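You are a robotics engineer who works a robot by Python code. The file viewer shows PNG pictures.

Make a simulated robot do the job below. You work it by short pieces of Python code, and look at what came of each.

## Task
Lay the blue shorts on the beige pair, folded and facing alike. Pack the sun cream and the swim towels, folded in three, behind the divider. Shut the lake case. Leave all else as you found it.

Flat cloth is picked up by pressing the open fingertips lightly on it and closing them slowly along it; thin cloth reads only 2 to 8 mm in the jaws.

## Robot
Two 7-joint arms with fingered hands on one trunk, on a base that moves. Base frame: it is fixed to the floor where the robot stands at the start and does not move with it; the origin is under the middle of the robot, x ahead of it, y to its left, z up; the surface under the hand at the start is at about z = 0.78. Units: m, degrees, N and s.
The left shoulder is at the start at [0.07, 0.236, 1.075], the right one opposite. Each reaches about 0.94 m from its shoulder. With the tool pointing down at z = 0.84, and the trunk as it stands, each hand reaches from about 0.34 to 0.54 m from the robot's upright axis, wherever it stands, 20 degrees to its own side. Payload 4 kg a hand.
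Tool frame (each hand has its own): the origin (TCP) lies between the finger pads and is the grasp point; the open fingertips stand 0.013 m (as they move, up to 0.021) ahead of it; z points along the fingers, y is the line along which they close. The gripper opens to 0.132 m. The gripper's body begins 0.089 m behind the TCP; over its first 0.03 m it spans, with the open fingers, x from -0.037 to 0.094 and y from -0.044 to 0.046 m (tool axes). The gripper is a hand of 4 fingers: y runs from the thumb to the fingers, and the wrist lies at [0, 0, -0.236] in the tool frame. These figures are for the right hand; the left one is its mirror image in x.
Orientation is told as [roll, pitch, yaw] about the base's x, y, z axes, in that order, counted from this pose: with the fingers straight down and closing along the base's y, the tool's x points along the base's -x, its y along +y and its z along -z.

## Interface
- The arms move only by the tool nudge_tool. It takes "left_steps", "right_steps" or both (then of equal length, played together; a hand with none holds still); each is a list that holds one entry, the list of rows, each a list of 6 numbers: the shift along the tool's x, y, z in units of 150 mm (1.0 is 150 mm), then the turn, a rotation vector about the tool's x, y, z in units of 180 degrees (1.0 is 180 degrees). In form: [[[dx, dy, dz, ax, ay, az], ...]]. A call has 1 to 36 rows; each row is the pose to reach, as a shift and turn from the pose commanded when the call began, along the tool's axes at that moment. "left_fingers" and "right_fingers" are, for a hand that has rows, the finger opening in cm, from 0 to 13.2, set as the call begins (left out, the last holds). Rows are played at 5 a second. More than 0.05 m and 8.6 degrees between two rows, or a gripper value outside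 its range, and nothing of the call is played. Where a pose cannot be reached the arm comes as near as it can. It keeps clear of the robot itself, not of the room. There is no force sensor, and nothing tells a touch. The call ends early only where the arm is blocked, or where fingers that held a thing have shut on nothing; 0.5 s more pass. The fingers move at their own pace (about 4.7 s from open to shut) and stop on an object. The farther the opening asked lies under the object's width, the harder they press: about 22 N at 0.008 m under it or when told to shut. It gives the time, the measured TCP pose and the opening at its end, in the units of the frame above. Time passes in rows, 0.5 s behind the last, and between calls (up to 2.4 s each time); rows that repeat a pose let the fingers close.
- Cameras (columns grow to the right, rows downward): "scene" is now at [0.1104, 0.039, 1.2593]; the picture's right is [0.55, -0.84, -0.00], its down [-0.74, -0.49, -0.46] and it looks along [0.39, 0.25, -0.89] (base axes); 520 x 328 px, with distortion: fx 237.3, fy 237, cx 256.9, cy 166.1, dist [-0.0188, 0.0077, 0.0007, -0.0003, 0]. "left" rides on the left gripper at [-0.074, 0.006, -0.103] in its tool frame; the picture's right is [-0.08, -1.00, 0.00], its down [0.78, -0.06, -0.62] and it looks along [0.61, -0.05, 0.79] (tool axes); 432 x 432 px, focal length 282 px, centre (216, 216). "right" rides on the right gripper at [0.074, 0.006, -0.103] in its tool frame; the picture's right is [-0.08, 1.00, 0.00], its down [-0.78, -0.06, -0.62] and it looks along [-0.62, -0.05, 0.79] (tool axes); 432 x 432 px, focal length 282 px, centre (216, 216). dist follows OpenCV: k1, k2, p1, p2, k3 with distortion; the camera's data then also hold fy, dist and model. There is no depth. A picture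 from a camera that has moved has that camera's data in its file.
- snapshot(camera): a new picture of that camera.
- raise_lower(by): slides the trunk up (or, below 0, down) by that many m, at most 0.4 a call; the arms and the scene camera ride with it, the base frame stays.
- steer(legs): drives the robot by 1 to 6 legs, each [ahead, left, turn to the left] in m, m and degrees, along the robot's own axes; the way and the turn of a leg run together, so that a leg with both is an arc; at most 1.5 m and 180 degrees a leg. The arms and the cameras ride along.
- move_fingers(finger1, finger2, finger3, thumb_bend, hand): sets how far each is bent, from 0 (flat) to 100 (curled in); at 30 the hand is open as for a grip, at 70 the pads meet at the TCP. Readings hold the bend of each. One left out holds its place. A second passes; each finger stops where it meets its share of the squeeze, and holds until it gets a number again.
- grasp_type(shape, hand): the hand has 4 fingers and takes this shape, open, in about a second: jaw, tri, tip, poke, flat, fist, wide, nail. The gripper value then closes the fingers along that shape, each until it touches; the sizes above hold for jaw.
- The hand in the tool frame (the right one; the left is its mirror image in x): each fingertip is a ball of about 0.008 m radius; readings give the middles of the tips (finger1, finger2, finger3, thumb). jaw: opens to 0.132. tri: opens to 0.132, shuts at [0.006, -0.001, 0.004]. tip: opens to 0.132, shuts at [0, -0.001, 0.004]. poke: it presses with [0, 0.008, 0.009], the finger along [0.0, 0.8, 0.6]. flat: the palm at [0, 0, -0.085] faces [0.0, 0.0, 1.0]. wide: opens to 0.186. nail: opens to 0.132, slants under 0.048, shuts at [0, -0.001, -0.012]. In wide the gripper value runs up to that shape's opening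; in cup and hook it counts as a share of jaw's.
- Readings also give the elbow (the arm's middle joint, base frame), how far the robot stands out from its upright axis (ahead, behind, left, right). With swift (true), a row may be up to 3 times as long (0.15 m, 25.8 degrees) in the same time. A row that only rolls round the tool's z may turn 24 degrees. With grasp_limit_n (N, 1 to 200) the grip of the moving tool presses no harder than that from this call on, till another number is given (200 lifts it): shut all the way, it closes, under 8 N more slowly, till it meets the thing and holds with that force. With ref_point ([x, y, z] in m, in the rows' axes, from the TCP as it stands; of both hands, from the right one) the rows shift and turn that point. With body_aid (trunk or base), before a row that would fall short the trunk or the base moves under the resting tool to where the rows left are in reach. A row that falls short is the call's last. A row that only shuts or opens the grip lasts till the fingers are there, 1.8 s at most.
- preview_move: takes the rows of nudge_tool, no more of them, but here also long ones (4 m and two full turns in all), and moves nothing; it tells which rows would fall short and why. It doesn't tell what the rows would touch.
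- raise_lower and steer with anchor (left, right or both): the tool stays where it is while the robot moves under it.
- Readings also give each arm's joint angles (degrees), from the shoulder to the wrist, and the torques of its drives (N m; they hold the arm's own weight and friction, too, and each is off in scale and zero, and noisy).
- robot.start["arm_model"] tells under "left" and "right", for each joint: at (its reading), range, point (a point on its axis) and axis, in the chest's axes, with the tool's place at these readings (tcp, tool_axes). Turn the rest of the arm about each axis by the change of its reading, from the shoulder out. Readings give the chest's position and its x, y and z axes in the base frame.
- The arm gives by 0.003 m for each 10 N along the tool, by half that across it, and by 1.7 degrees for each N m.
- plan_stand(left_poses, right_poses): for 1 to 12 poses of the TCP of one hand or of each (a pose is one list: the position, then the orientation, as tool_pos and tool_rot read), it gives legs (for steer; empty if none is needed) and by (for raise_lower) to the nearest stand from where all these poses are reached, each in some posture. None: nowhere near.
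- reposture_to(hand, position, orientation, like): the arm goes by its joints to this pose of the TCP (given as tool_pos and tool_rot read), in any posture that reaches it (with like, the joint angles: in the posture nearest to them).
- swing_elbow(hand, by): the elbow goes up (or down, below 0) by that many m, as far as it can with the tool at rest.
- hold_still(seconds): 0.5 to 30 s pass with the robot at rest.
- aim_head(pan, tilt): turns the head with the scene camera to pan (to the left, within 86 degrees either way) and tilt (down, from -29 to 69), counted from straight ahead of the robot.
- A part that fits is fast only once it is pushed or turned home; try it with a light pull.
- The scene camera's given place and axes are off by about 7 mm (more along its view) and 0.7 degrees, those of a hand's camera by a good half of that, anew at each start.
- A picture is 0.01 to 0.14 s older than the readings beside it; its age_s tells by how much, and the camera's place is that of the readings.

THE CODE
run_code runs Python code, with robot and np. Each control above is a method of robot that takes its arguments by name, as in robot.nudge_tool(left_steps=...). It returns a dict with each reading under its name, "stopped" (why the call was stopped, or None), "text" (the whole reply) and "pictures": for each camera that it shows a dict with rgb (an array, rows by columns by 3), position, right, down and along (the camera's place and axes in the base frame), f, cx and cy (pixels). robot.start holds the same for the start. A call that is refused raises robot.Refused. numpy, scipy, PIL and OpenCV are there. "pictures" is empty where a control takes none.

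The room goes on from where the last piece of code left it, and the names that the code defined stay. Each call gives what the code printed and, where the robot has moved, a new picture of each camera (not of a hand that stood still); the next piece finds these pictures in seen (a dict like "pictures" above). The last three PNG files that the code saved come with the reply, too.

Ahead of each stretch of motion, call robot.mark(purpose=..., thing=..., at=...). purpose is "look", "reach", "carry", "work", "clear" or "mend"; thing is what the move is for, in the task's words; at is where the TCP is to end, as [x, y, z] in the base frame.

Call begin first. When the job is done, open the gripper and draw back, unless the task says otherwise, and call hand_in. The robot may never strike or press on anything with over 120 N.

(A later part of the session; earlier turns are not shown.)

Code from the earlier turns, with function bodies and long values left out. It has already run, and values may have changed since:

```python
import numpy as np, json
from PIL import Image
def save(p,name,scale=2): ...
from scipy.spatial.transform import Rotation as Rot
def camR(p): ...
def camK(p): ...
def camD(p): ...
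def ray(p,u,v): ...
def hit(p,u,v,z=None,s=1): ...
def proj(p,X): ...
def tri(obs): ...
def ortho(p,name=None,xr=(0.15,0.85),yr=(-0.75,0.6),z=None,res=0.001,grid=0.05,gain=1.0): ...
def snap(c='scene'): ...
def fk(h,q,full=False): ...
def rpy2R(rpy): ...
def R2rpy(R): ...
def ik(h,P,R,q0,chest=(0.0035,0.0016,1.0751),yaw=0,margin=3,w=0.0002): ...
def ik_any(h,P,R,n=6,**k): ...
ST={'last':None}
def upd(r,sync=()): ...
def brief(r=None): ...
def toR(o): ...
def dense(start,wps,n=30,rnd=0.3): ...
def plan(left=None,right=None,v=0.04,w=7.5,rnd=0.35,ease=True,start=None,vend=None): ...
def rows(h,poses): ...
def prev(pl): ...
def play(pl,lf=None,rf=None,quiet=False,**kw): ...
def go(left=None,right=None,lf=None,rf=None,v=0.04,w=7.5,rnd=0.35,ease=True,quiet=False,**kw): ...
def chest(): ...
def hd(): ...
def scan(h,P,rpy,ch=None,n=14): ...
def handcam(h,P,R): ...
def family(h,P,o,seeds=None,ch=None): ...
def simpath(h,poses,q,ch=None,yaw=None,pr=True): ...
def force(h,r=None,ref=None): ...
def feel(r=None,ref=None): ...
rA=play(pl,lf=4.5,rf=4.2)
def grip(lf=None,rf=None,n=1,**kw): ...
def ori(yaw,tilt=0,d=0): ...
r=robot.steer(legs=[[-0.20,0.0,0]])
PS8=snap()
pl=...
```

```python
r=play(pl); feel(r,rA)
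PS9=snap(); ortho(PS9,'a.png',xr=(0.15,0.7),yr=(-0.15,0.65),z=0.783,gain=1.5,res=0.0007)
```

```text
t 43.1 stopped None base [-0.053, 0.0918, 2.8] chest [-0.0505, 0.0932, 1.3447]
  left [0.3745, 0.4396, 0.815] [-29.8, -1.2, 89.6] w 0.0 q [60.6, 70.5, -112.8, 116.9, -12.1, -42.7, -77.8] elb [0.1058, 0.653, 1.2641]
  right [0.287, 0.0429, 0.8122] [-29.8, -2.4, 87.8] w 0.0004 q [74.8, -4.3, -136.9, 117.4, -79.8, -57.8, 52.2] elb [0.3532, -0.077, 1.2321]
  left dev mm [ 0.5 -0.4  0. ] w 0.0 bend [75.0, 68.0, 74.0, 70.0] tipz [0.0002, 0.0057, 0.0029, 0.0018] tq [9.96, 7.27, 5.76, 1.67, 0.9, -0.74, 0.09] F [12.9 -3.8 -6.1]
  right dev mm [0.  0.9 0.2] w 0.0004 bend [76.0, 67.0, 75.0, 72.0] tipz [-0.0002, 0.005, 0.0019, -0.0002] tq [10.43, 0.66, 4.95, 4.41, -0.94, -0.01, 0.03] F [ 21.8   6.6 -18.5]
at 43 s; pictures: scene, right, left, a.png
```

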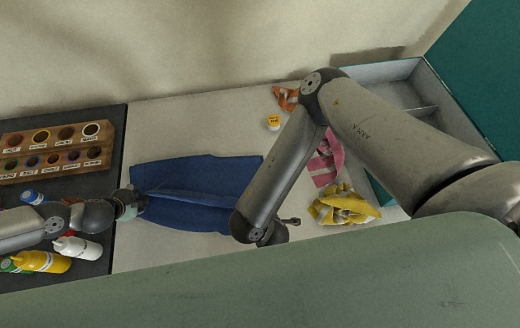

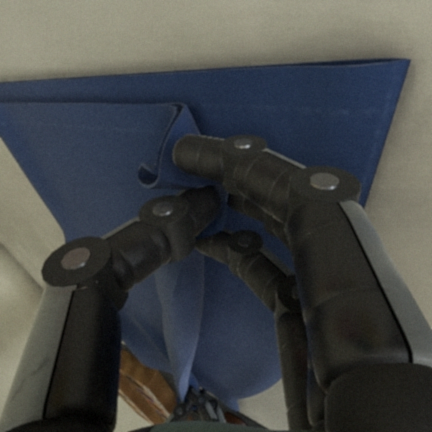

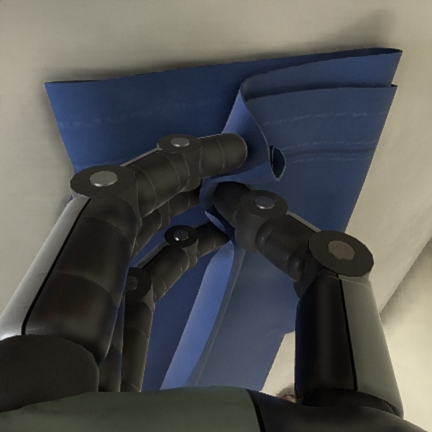

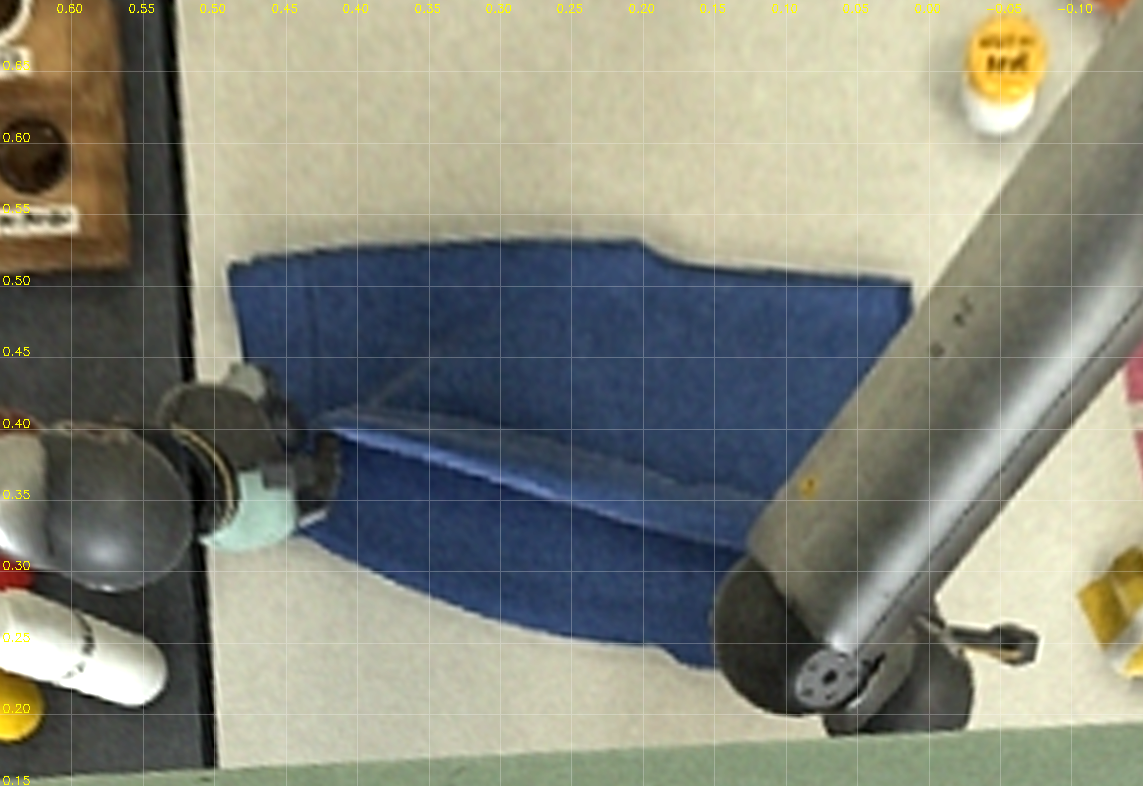

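```python
robot.mark(purpose='clear',thing='blue shorts',at=[0.283,0.042,0.814])
pl=plan(left=[([0.370,0.441,0.814],ori(89,10,2))],right=[([0.283,0.042,0.814],ori(87,10,2))],v=0.03,w=3.5)
r=play(pl,lf=6,rf=6); feel(r,rA)
PS9=snap(); ortho(PS9,'a.png',xr=(0.15,0.7),yr=(-0.15,0.65),z=0.783,gain=1.5,res=0.0007)
```

```text
t 46.0 stopped None base [-0.053, 0.0919, 2.8] chest [-0.0496, 0.0921, 1.3446]
  left [0.3699, 0.4405, 0.8137] [-10.0, -0.6, 89.1] w 0.06 q [68.7, 62.4, -106.3, 108.6, -50.3, -26.6, -55.4] elb [0.16, 0.6319, 1.2679]
  right [0.2847, 0.0423, 0.8132] [-10.1, -1.1, 87.1] w 0.0604 q [79.8, 12.0, -127.5, 117.3, -60.0, -36.3, 18.2] elb [0.3671, -0.171, 1.265]
  left dev mm [-0.1 -0.5 -0.3] w 0.06 bend [52.0, 52.0, 52.0, 52.0] tipz [0.0055, 0.0048, 0.0066, 0.0048] tq [12.53, 3.83, 6.86, 1.54, 0.14, -0.31, 0.05] F [4.  1.  3.9]
  right dev mm [ 1.7  0.3 -0.8] w 0.0604 bend [52.0, 52.0, 52.0, 52.0] tipz [0.0053, 0.0055, 0.0048, 0.0046] tq [12.48, 1.06, 6.73, 3.78, -0.02, -0.12, 0.01] F [ 15.4   1.6 -16.1]
at 46 s; pictures: scene, right, left, a.png
```

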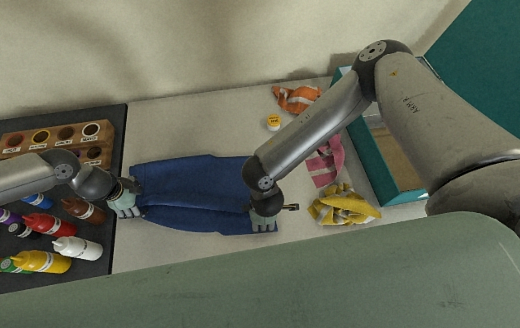

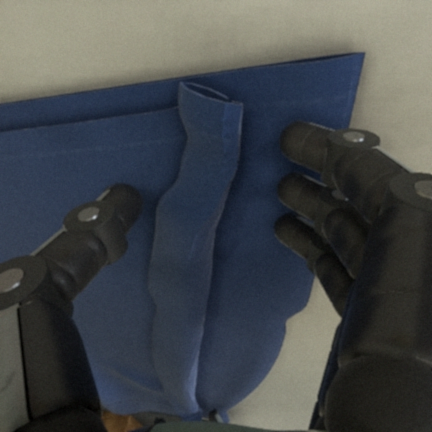

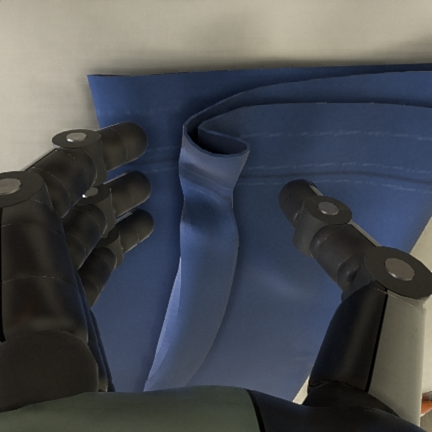

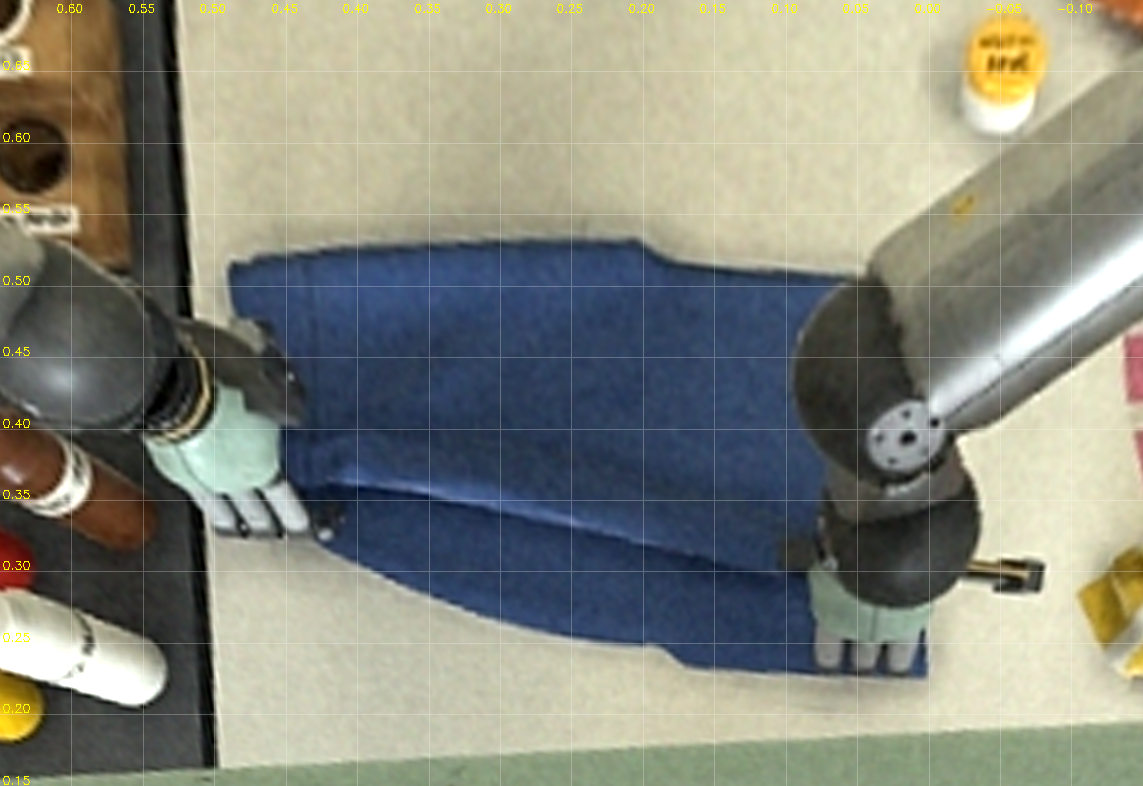

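```python
PR9=seen['right']; PL9=seen['left']
def crop(p,name,box=None,s=3,g=1.0):
    im=np.clip(p['rgb'].astype(float)*g,0,255).astype(np.uint8); im=Image.fromarray(im)
    if box: im=im.crop(box)
    im.resize((im.width*s,im.height*s),Image.LANCZOS).save(name)
crop(PR9,'a.png',g=1.7); crop(PL9,'b.png',g=1.5)
```

```text
at 46 s; pictures: a.png, b.png
```

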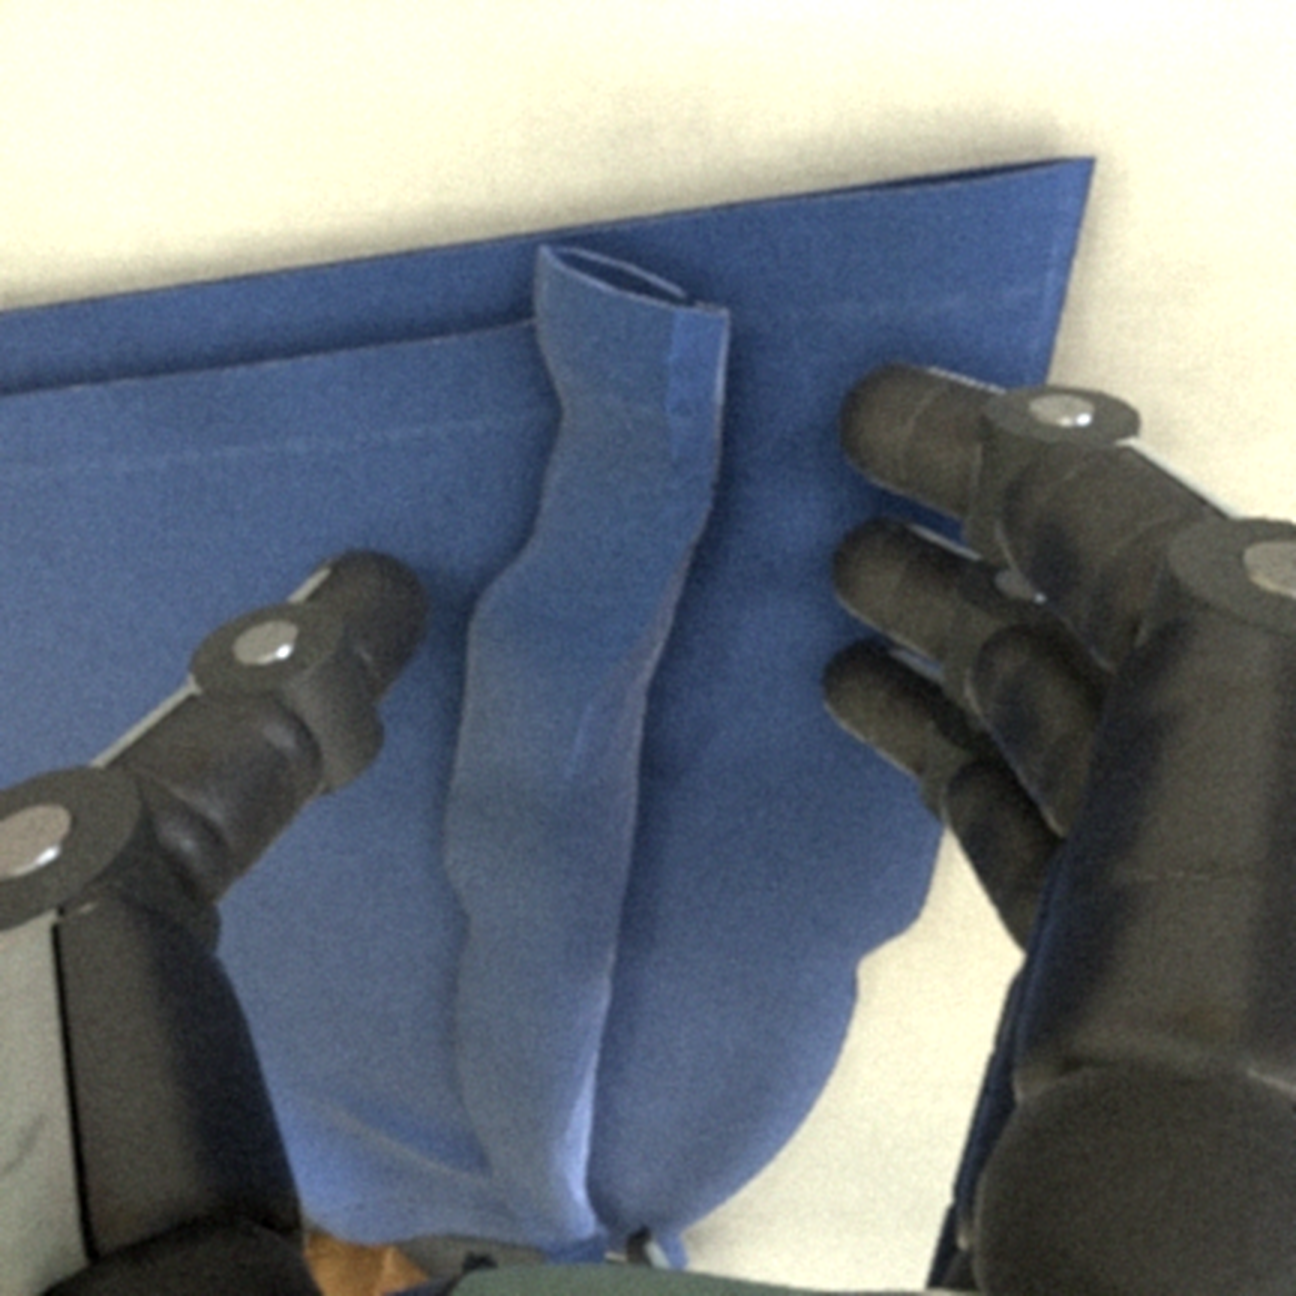

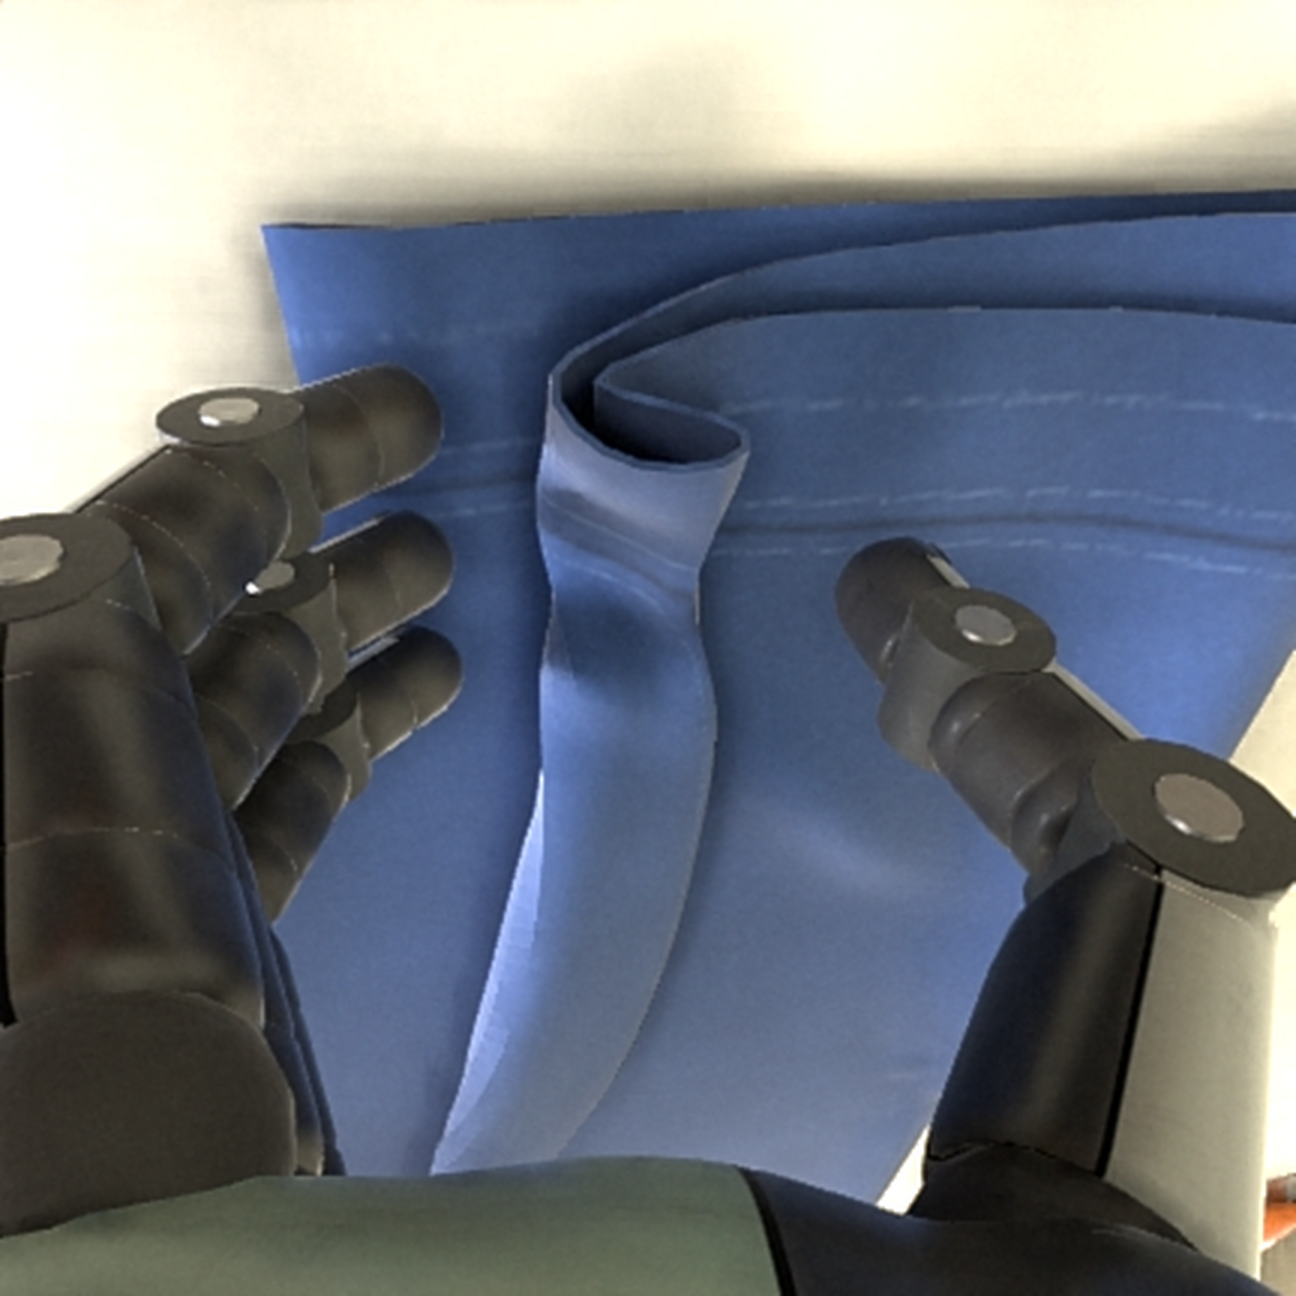

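```python
robot.mark(purpose='work',thing='blue shorts',at=[0.18,0.040,0.808])
pl=plan(left=[([0.368,0.441,0.8105],ori(89,-8,2)),([0.272,0.437,0.8085],ori(89,-8,2))],right=[([0.281,0.042,0.8085],ori(89,-8,2)),([0.180,0.039,0.808],ori(89,-8,2))],v=0.015,w=6,rnd=0.2)
prev(pl)
r=play(pl); feel(r,rA)
PS9=snap(); ortho(PS9,'a.png',xr=(0.15,0.7),yr=(-0.15,0.65),z=0.783,gain=1.5,res=0.0007)
```

```text
11 rows; every row is in reach
left fingertips at the last pose, as now bent (base frame): [[0.234, 0.46, 0.808], [0.234, 0.437, 0.808], [0.233, 0.414, 0.807], [0.311, 0.436, 0.798]]
right fingertips at the last pose, as now bent (base frame): [[0.143, 0.017, 0.808], [0.143, 0.04, 0.807], [0.143, 0.063, 0.807], [0.22, 0.039, 0.798]]
t 48.7 stopped None base [-0.053, 0.0919, 2.8] chest [-0.0499, 0.0921, 1.3449]
  left [0.2717, 0.4367, 0.8075] [8.1, 0.4, 89.1] w 0.0598 q [69.5, 61.0, -109.0, 110.0, -63.6, -15.8, -47.5] elb [0.166, 0.6279, 1.268]
  right [0.1813, 0.0391, 0.8072] [7.9, 0.3, 89.1] w 0.0601 q [75.7, 12.9, -126.1, 119.7, -58.8, -23.5, 16.1] elb [0.3599, -0.177, 1.2419]
  left dev mm [-0.3 -0.3 -1. ] w 0.0598 bend [52.0, 52.0, 52.0, 52.0] tipz [0.0055, 0.0048, 0.0066, 0.0048] tq [12.49, 3.26, 6.08, 1.13, -0.39, 0.03, 0.11] F [4.4 1.6 7.2]
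  right dev mm [ 1.3  0.1 -0.8] w 0.0601 bend [52.0, 52.0, 52.0, 52.0] tipz [0.0053, 0.0055, 0.0048, 0.0046] tq [12.14, 1.14, 7.28, 5.75, -0.14, 0.11, 0.05] F [ 14.2   1.8 -21.8]
at 49 s; pictures: scene, right, left, a.png
```

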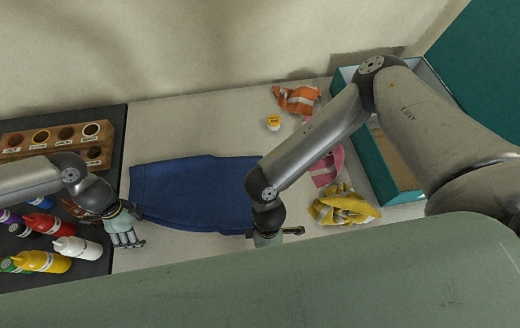

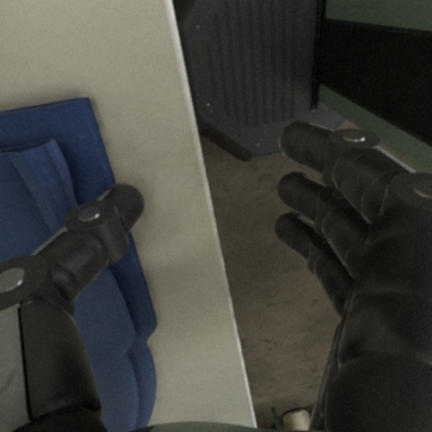

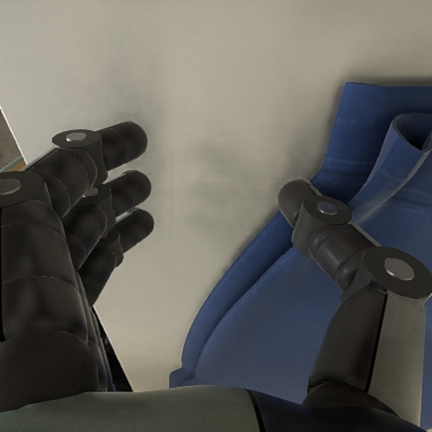

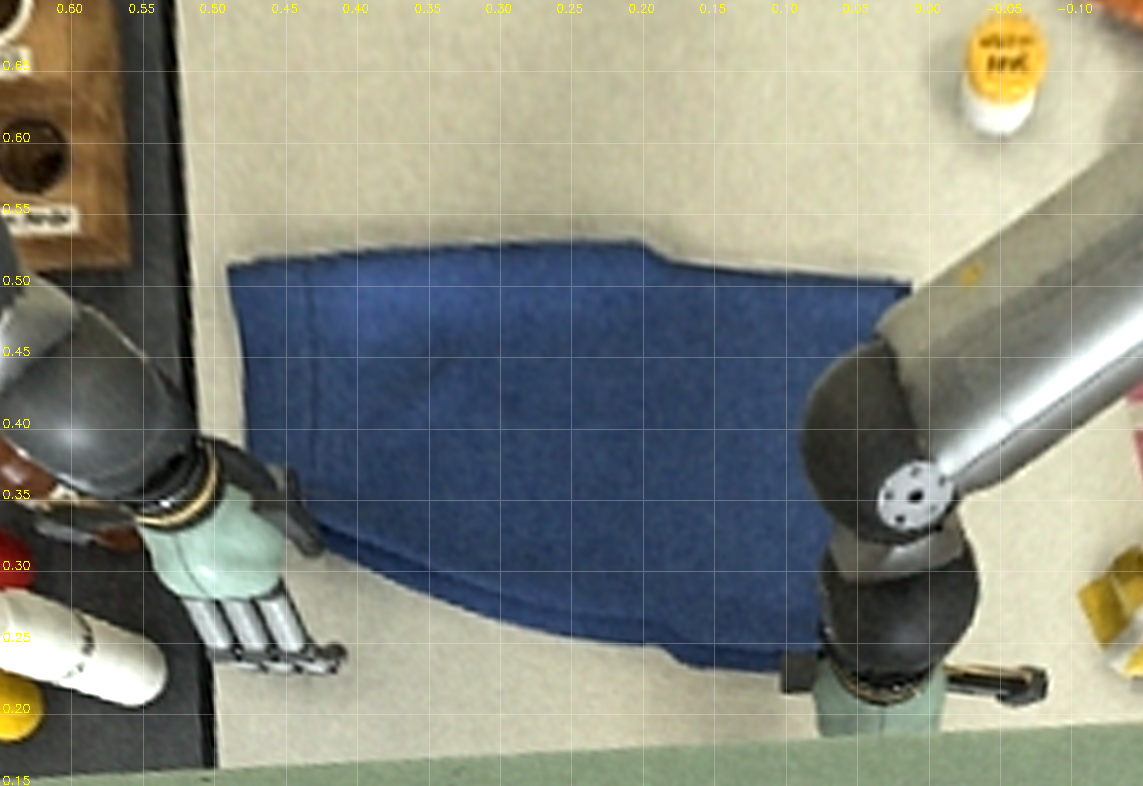

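```python
PR10=seen['right']
for u,v in [(247,160),(200,128),(290,150),(319,105)]: print([hit(PR10,u,v,z).round(2) for z in (0.1,0.2,0.3)])
robot.mark(purpose='reach',thing='blue shorts',at=[0.415,0.44,0.875])
pl=plan(left=[([0.275,0.425,0.87],ori(110,0)),([0.415,0.440,0.875],ori(181))],right=[([0.19,0.0,0.90],ori(80)),([0.25,-0.20,0.97],ori(40))],v=0.04,w=8,rnd=0.5)
prev(pl)
r=play(pl,lf=4.2,rf=4.5); rA=r
PS9=snap(); ortho(PS9,'a.png',xr=(0.15,0.7),yr=(-0.15,0.65),z=0.785,gain=1.5,res=0.0007)
PL11=snap('left'); ortho(PL11,'b.png',xr=(0.25,0.65),yr=(0.25,0.6),z=0.79,gain=1.4,res=0.0004)
```

```text
[array([0.02, 0.39, 0.1 ]), array([0.04, 0.34, 0.2 ]), array([0.06, 0.28, 0.3 ])]
[array([0.15, 0.26, 0.1 ]), array([0.16, 0.23, 0.2 ]), array([0.16, 0.19, 0.3 ])]
[array([-0.13,  0.38,  0.1 ]), array([-0.09,  0.32,  0.2 ]), array([-0.05,  0.27,  0.3 ])]
[array([-0.2 ,  0.25,  0.1 ]), array([-0.16,  0.21,  0.2 ]), array([-0.11,  0.18,  0.3 ])]
13 rows; right hand would fall short: row 7, 8, 9, 10, 11, 12, 13 (row 7: joint 4, 5 at its end (1 is at the shoulder); short by 0.025 m and 4.0 degrees; the last pose is in reach with the trunk moved by 0.05 m; with body_aid the robot looks for a place from which the rows are in reach)
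left fingertips at the last pose, as now bent (base frame): [[0.393, 0.401, 0.87], [0.416, 0.402, 0.87], [0.439, 0.402, 0.869], [0.414, 0.48, 0.871]]
right fingertips at the last pose, as now bent (base frame): [[0.209, -0.185, 0.964], [0.227, -0.171, 0.964], [0.244, -0.156, 0.964], [0.277, -0.23, 0.965]]
OFF left 0.0838 42.2
OFF right 0.1562 28.1
clock: 50.8
left_tool_pos: [0.3318, 0.4303, 0.8715]
left_tool_rot: [0.2, 0.1, 138.8]
left_width: 0.043
left_shape: jaw
left_bend: [57.0, 57.0, 57.0, 56.0]
left_fingertips: [[-0.0231, 0.0287, 0.0049], [0.0002, 0.0288, 0.0051], [0.0234, 0.0288, 0.0056], [-0.0003, -0.0313, 0.0033]]
left_joint angles: [73.1, 63.3, -100.1, 114.8, -69.6, -17.2, 4.8]
left_joint torques: [13.05, 3.24, 7.01, 1.1, 0.0, -0.22, 0.04]
left_elbow: [0.1621, 0.634, 1.2859]
right_tool_pos: [0.2102, -0.0581, 0.9183]
right_tool_rot: [0.3, -0.1, 68.1]
right_width: 0.044
right_shape: jaw
right_bend: [56.0, 56.0, 56.0, 57.0]
right_fingertips: [[0.0237, 0.0314, 0.0068], [0.0, 0.0307, 0.0053], [-0.0232, 0.0308, 0.0047], [-0.0004, -0.0321, 0.0043]]
right_joint angles: [76.5, 38.1, -107.2, 144.2, -83.3, -27.0, 41.0]
right_joint torques: [11.57, 1.27, 5.64, 4.93, -0.15, -0.01, 0.07]
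right_elbow: [0.32, -0.317, 1.2681]
right hand out of reach, approached as far as the arm can: row 7 (row 7: joint 4, 5 at its end (1 is at the shoulder); short by 0.025 m and 4.0 degrees)
left joints allow a turn about the tool's z of: [180.0, -170.0]
right joints allow a turn about the tool's z of: [130.0, -210.0]
trunk travel left (down, up): [-0.824, 0.116]
robot x, y, heading: [-0.053, 0.0919, 2.9]
stands out: [0.48, 0.29, 0.61, 0.5]
chest position: [-0.0498, 0.0919, 1.3447]
chest axes: [[0.9986, 0.0532, -0.0029], [-0.0532, 0.9986, -0.0011], [0.0029, 0.0013, 1.0]]
head pan, tilt: [-10.1, 62.0]
at 51 s; pictures: scene, right, left, a.png, b.png
```

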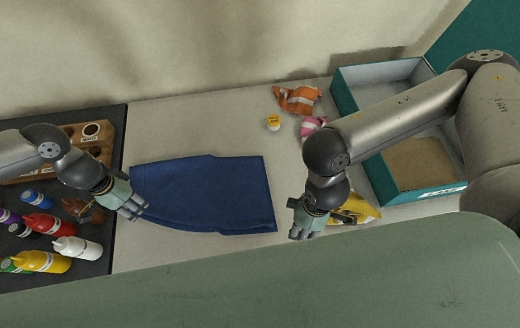

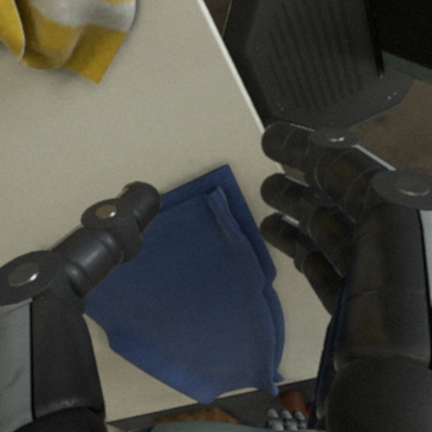

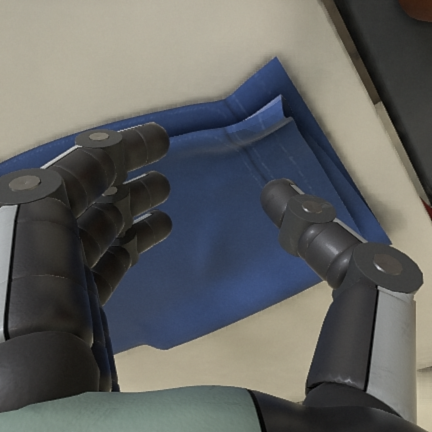

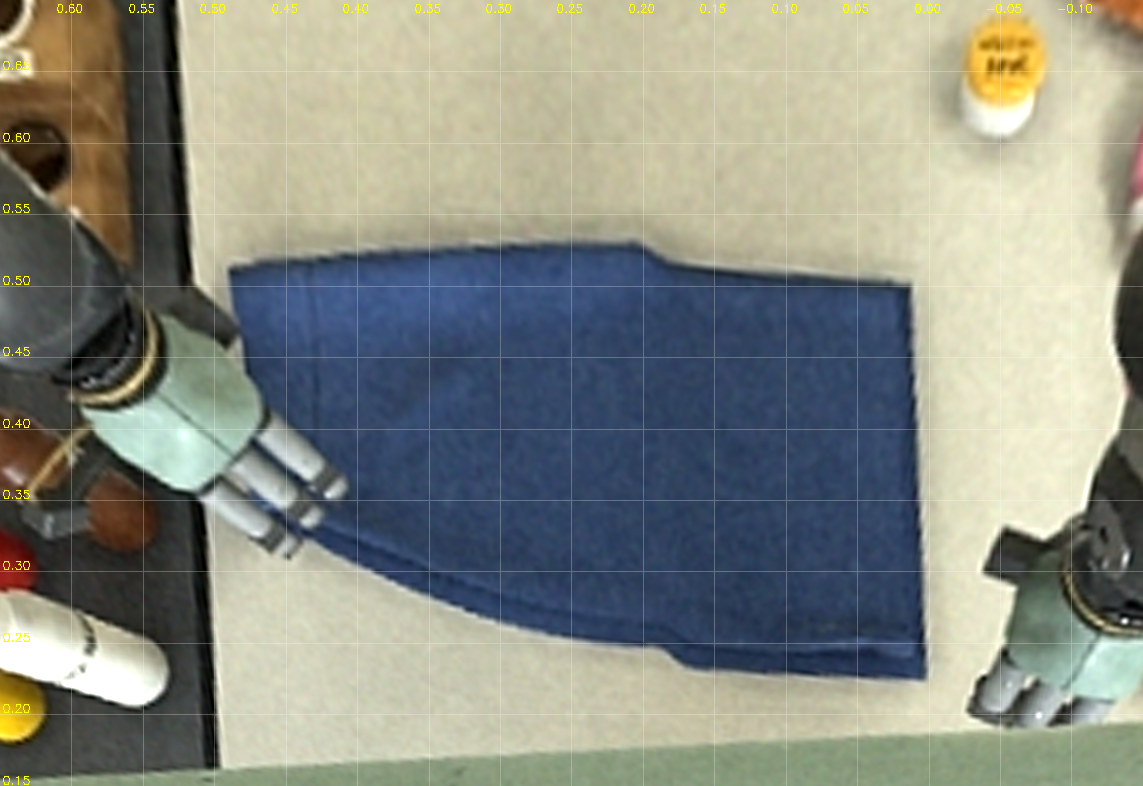

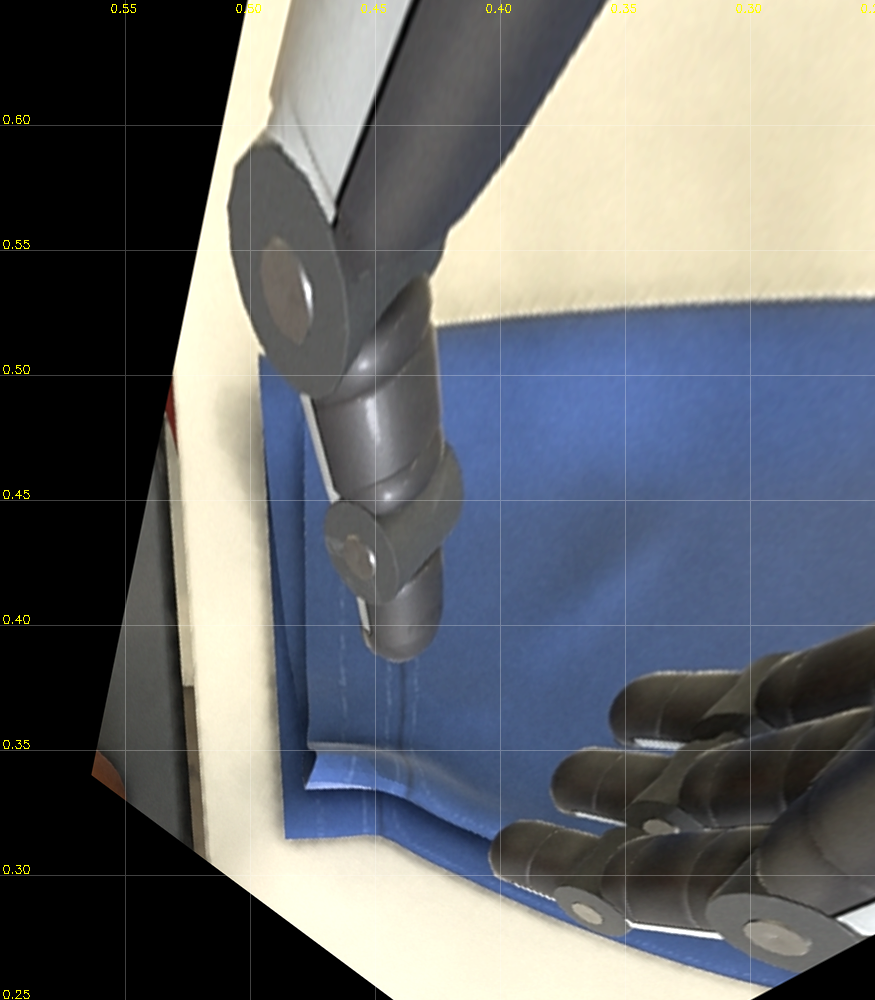

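```python
upd(ST['last'],('left','right'))
def ok(pl,show=True):
    n=len(next(iter(pl.values()))); idx=np.unique(np.linspace(0,n-1,min(n,36)).round().astype(int))
    r=robot.preview_move(**{h+'_steps':rows(h,[p[i] for i in idx]) for h,p in pl.items()})
    good='every row is in reach' in r['text']
    if show and not good: print('PREVIEW',n,'rows:',r['text'].split('\nleft fingertips')[0].split('\nright fingertips')[0])
    return good
def run(pl,lf=None,rf=None,quiet=False,**kw):
    if not ok(pl): raise RuntimeError('not in reach')
    r=play(pl,lf,rf,quiet,**kw)
    if 'out of reach' in r['text']: upd(r,list(pl)); raise RuntimeError('fell short')
    if r['stopped']: raise RuntimeError('stopped: '+str(r['stopped']))
    return r
def go(left=None,right=None,lf=None,rf=None,v=0.04,w=7.5,rnd=0.35,ease=True,quiet=False,**kw):
    return run(plan(left,right,v,w,rnd,ease),lf,rf,quiet,**kw)
robot.mark(purpose='reach',thing='blue shorts',at=[0.415,0.447,0.796])
rA=go(left=[([0.415,0.446,0.855],ori(178)),([0.415,0.447,0.812],ori(181))],right=[([0.33,-0.17,0.945],ori(55)),([0.37,-0.25,0.95],ori(50))],rnd=0.5)
```

```text
t 53.9 stopped None base [-0.053, 0.0919, 2.8] chest [-0.0496, 0.0902, 1.3449]
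  left [0.4151, 0.4476, 0.8124] [-0.3, 0.2, -179.0] w 0.043 q [68.1, 52.3, -98.2, 90.3, -64.1, -13.8, 33.8] elb [0.208, 0.5959, 1.2531]
  right [0.37, -0.2497, 0.9512] [0.0, 0.1, 50.2] w 0.0439 q [95.8, 70.7, -112.8, 120.2, -73.9, -7.1, 1.0] elb [0.188, -0.452, 1.348]
at 54 s; pictures: scene, right, left
```

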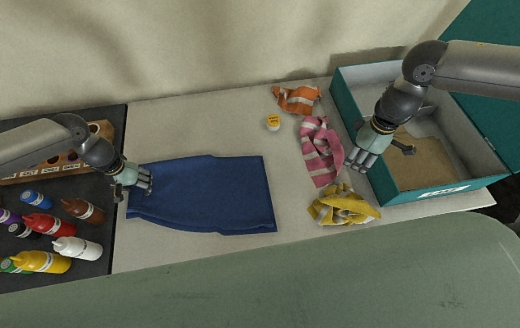

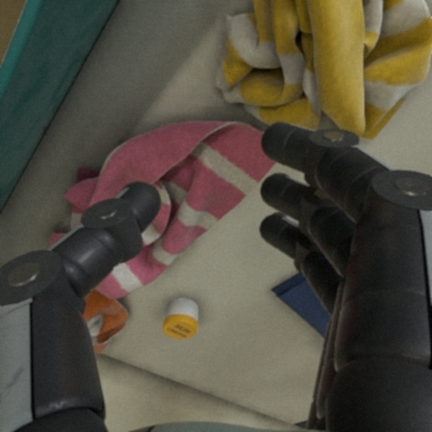

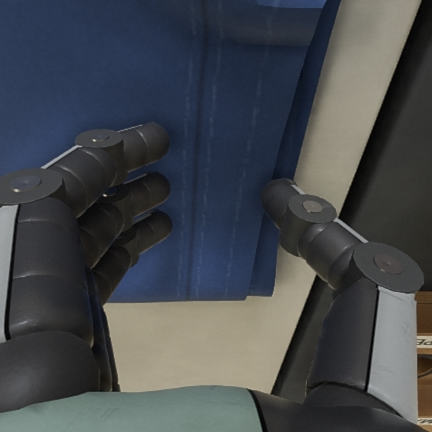

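```python
PR12=seen['right']; PS12=seen['scene']
r=go(left=[([0.415,0.444,0.7965],None)],v=0.01,quiet=True); feel(r,rA)
dz=r['left_tool_pos'][2]-0.7965; print(dz)
if dz<0.003:
    r=go(left=[([0.415,0.444,0.7965-(0.0045-max(dz,0))],None)],v=0.01,quiet=True); feel(r,rA)
robot.mark(purpose='work',thing='blue shorts',at=[0.415,0.444,0.797])
r=grip(lf=0,n=1); feel(r,rA); print(r['left_fingertips'])
```

```text
left dev mm [0.4 1.4 2.7] w 0.0426 bend [58.0, 58.0, 58.0, 57.0] tipz [0.0044, 0.0051, 0.0049, 0.0033] tq [14.42, 2.35, 6.23, 0.18, 0.19, 0.08, 0.07] F [-2.4  1.   9.4]
  right dev mm [-0.3  0.1  1.2] w 0.0439 bend [56.0, 56.0, 56.0, 57.0] tipz [0.0068, 0.0053, 0.0047, 0.0043] tq [9.66, -0.03, 8.54, 0.28, -0.04, -0.04, 0.12] F [ 0.2 -0.2 -0.2]
0.0027000000000000357
  left dev mm [0.5 1.2 4.3] w 0.0409 bend [58.0, 58.0, 58.0, 58.0] tipz [0.0044, 0.0052, 0.0049, 0.0046] tq [13.49, 2.06, 6.09, 0.3, 0.41, 0.2, 0.11] F [-2.5  1.6 11.4]
  right dev mm [-0.4  0.   1.1] w 0.0439 bend [56.0, 56.0, 56.0, 57.0] tipz [0.0068, 0.0053, 0.0047, 0.0043] tq [10.08, -0.01, 8.3, -0.05, -0.1, -0.08, 0.07] F [-0.1  0.5 -0.4]
  left dev mm [ 1.4 -0.7  4.1] w 0.001 bend [75.0, 71.0, 75.0, 67.0] tipz [0.0026, 0.0065, 0.0024, 0.0038] tq [12.85, 4.11, 4.84, -0.09, -0.25, -0.33, 0.11] F [-0.6 -1.2 10.5]
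  right dev mm [-0.2  0.2  1. ] w 0.0439 bend [56.0, 56.0, 56.0, 57.0] tipz [0.0068, 0.0053, 0.0047, 0.0043] tq [10.41, 0.99, 8.34, 1.56, -0.14, -0.08, 0.19] F [ 3.4  0.2 -5.3]
[[-0.0227, -0.0042, 0.0026], [-0.0004, 0.0057, 0.0065], [0.0231, -0.0029, 0.0024], [0.0001, -0.0129, 0.0038]]
at 59 s; pictures: scene, left
```

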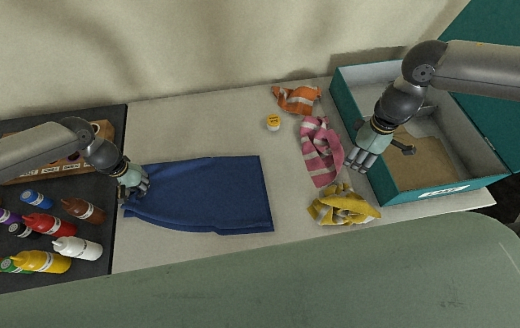

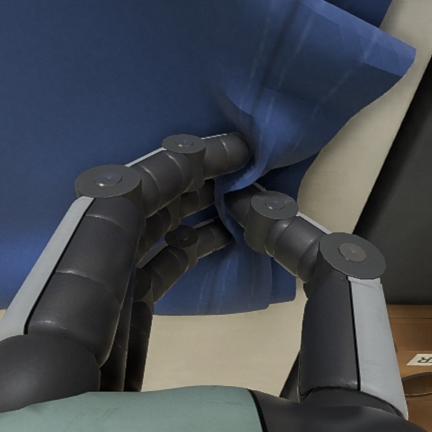

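```python
robot.mark(purpose='work',thing='blue shorts',at=[0.417,0.37,0.915])
r=go(left=[([0.415,0.430,0.85],ori(181)),([0.417,0.37,0.915],ori(181))],v=0.03,rnd=0.5)
PS=snap(); crop(PS,'a.png',(80,110,320,270),5,1.5)
```

```text
t 60.4 stopped None base [-0.0531, 0.0919, 2.9] chest [-0.0492, 0.0903, 1.3453]
  left [0.417, 0.3699, 0.9154] [-0.3, 0.2, -178.9] w 0.0 q [84.7, 47.7, -104.0, 104.9, -73.6, -8.4, 54.5] elb [0.2449, 0.5792, 1.314]
  right [0.37, -0.2494, 0.9511] [0.0, 0.1, 50.2] w 0.0439 q [96.4, 70.6, -113.6, 120.3, -73.6, -7.0, 1.1] elb [0.189, -0.4509, 1.3491]
at 61 s; pictures: scene, left, a.png
```

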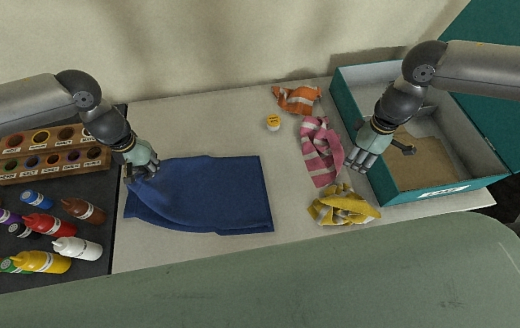

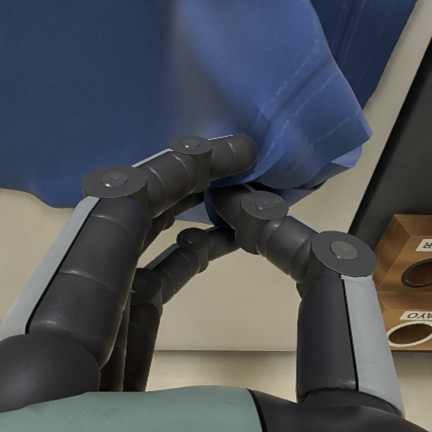

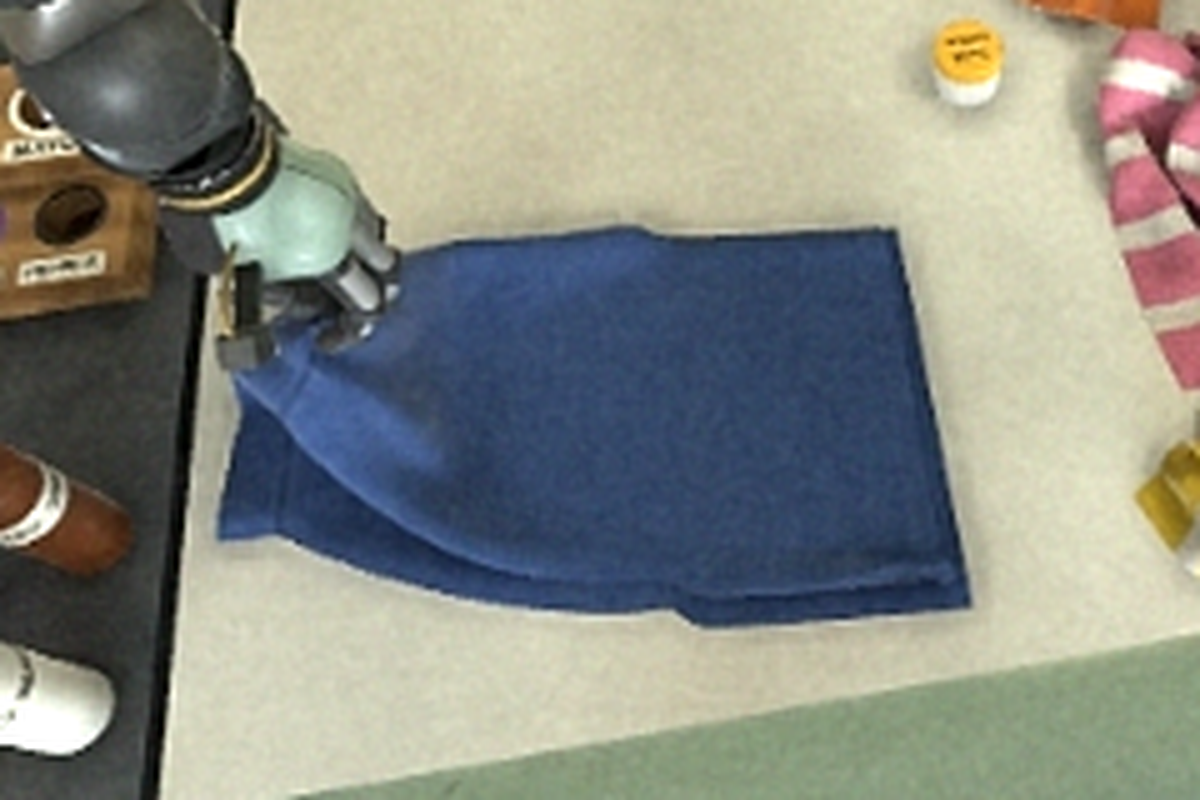

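```python
robot.mark(purpose='mend',thing='blue shorts',at=[0.415,0.446,0.80])
r=go(left=[([0.415,0.44,0.85],ori(181)),([0.415,0.448,0.7975],ori(181,-4,90))],v=0.03,rnd=0.5); feel(r,rA)
r=grip(lf=5.0); feel(r,rA)
PS=snap(); crop(PS,'a.png',(80,110,320,270),5,1.5); crop(snap('left'),'b.png',g=1.4)
```

```text
t 62.4 stopped None base [-0.0531, 0.0918, 2.8] chest [-0.0508, 0.0889, 1.3448]
  left [0.416, 0.448, 0.8018] [3.6, 0.3, -179.0] w 0.0 q [73.6, 52.4, -109.0, 88.9, -55.3, -6.5, 33.1] elb [0.2129, 0.598, 1.2689]
  right [0.3696, -0.2503, 0.951] [0.0, 0.0, 50.2] w 0.0439 q [96.5, 70.6, -113.6, 120.2, -73.6, -7.0, 1.1] elb [0.189, -0.4509, 1.3491]
  left dev mm [1.  0.  4.3] w 0.0 bend [77.0, 67.0, 78.0, 69.0] tipz [0.0009, 0.0081, 0.0001, 0.0008] tq [12.7, 2.91, 5.0, -1.12, -0.43, -0.47, 0.14] F [-3.4 -0.6 14.6]
  right dev mm [-0.4 -0.3  1. ] w 0.0439 bend [56.0, 56.0, 56.0, 57.0] tipz [0.0068, 0.0053, 0.0047, 0.0043] tq [9.18, -0.35, 8.34, 0.49, -0.07, -0.05, 0.0] F [ 0.3 -0.9  1. ]
  left dev mm [-0.1  1.2  0.4] w 0.0328 bend [62.0, 62.0, 61.0, 63.0] tipz [0.0026, 0.0043, 0.0044, -0.0012] tq [15.61, 3.38, 7.06, 0.19, -0.02, -0.01, 0.09] F [-1.8  0.   5.4]
  right dev mm [0.1 0.7 1.1] w 0.0439 bend [56.0, 56.0, 56.0, 57.0] tipz [0.0068, 0.0053, 0.0047, 0.0043] tq [10.44, 0.78, 8.23, 0.87, -0.21, -0.08, 0.01] F [ 2.2  0.8 -3.9]
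at 65 s; pictures: scene, left, a.png, b.png
```

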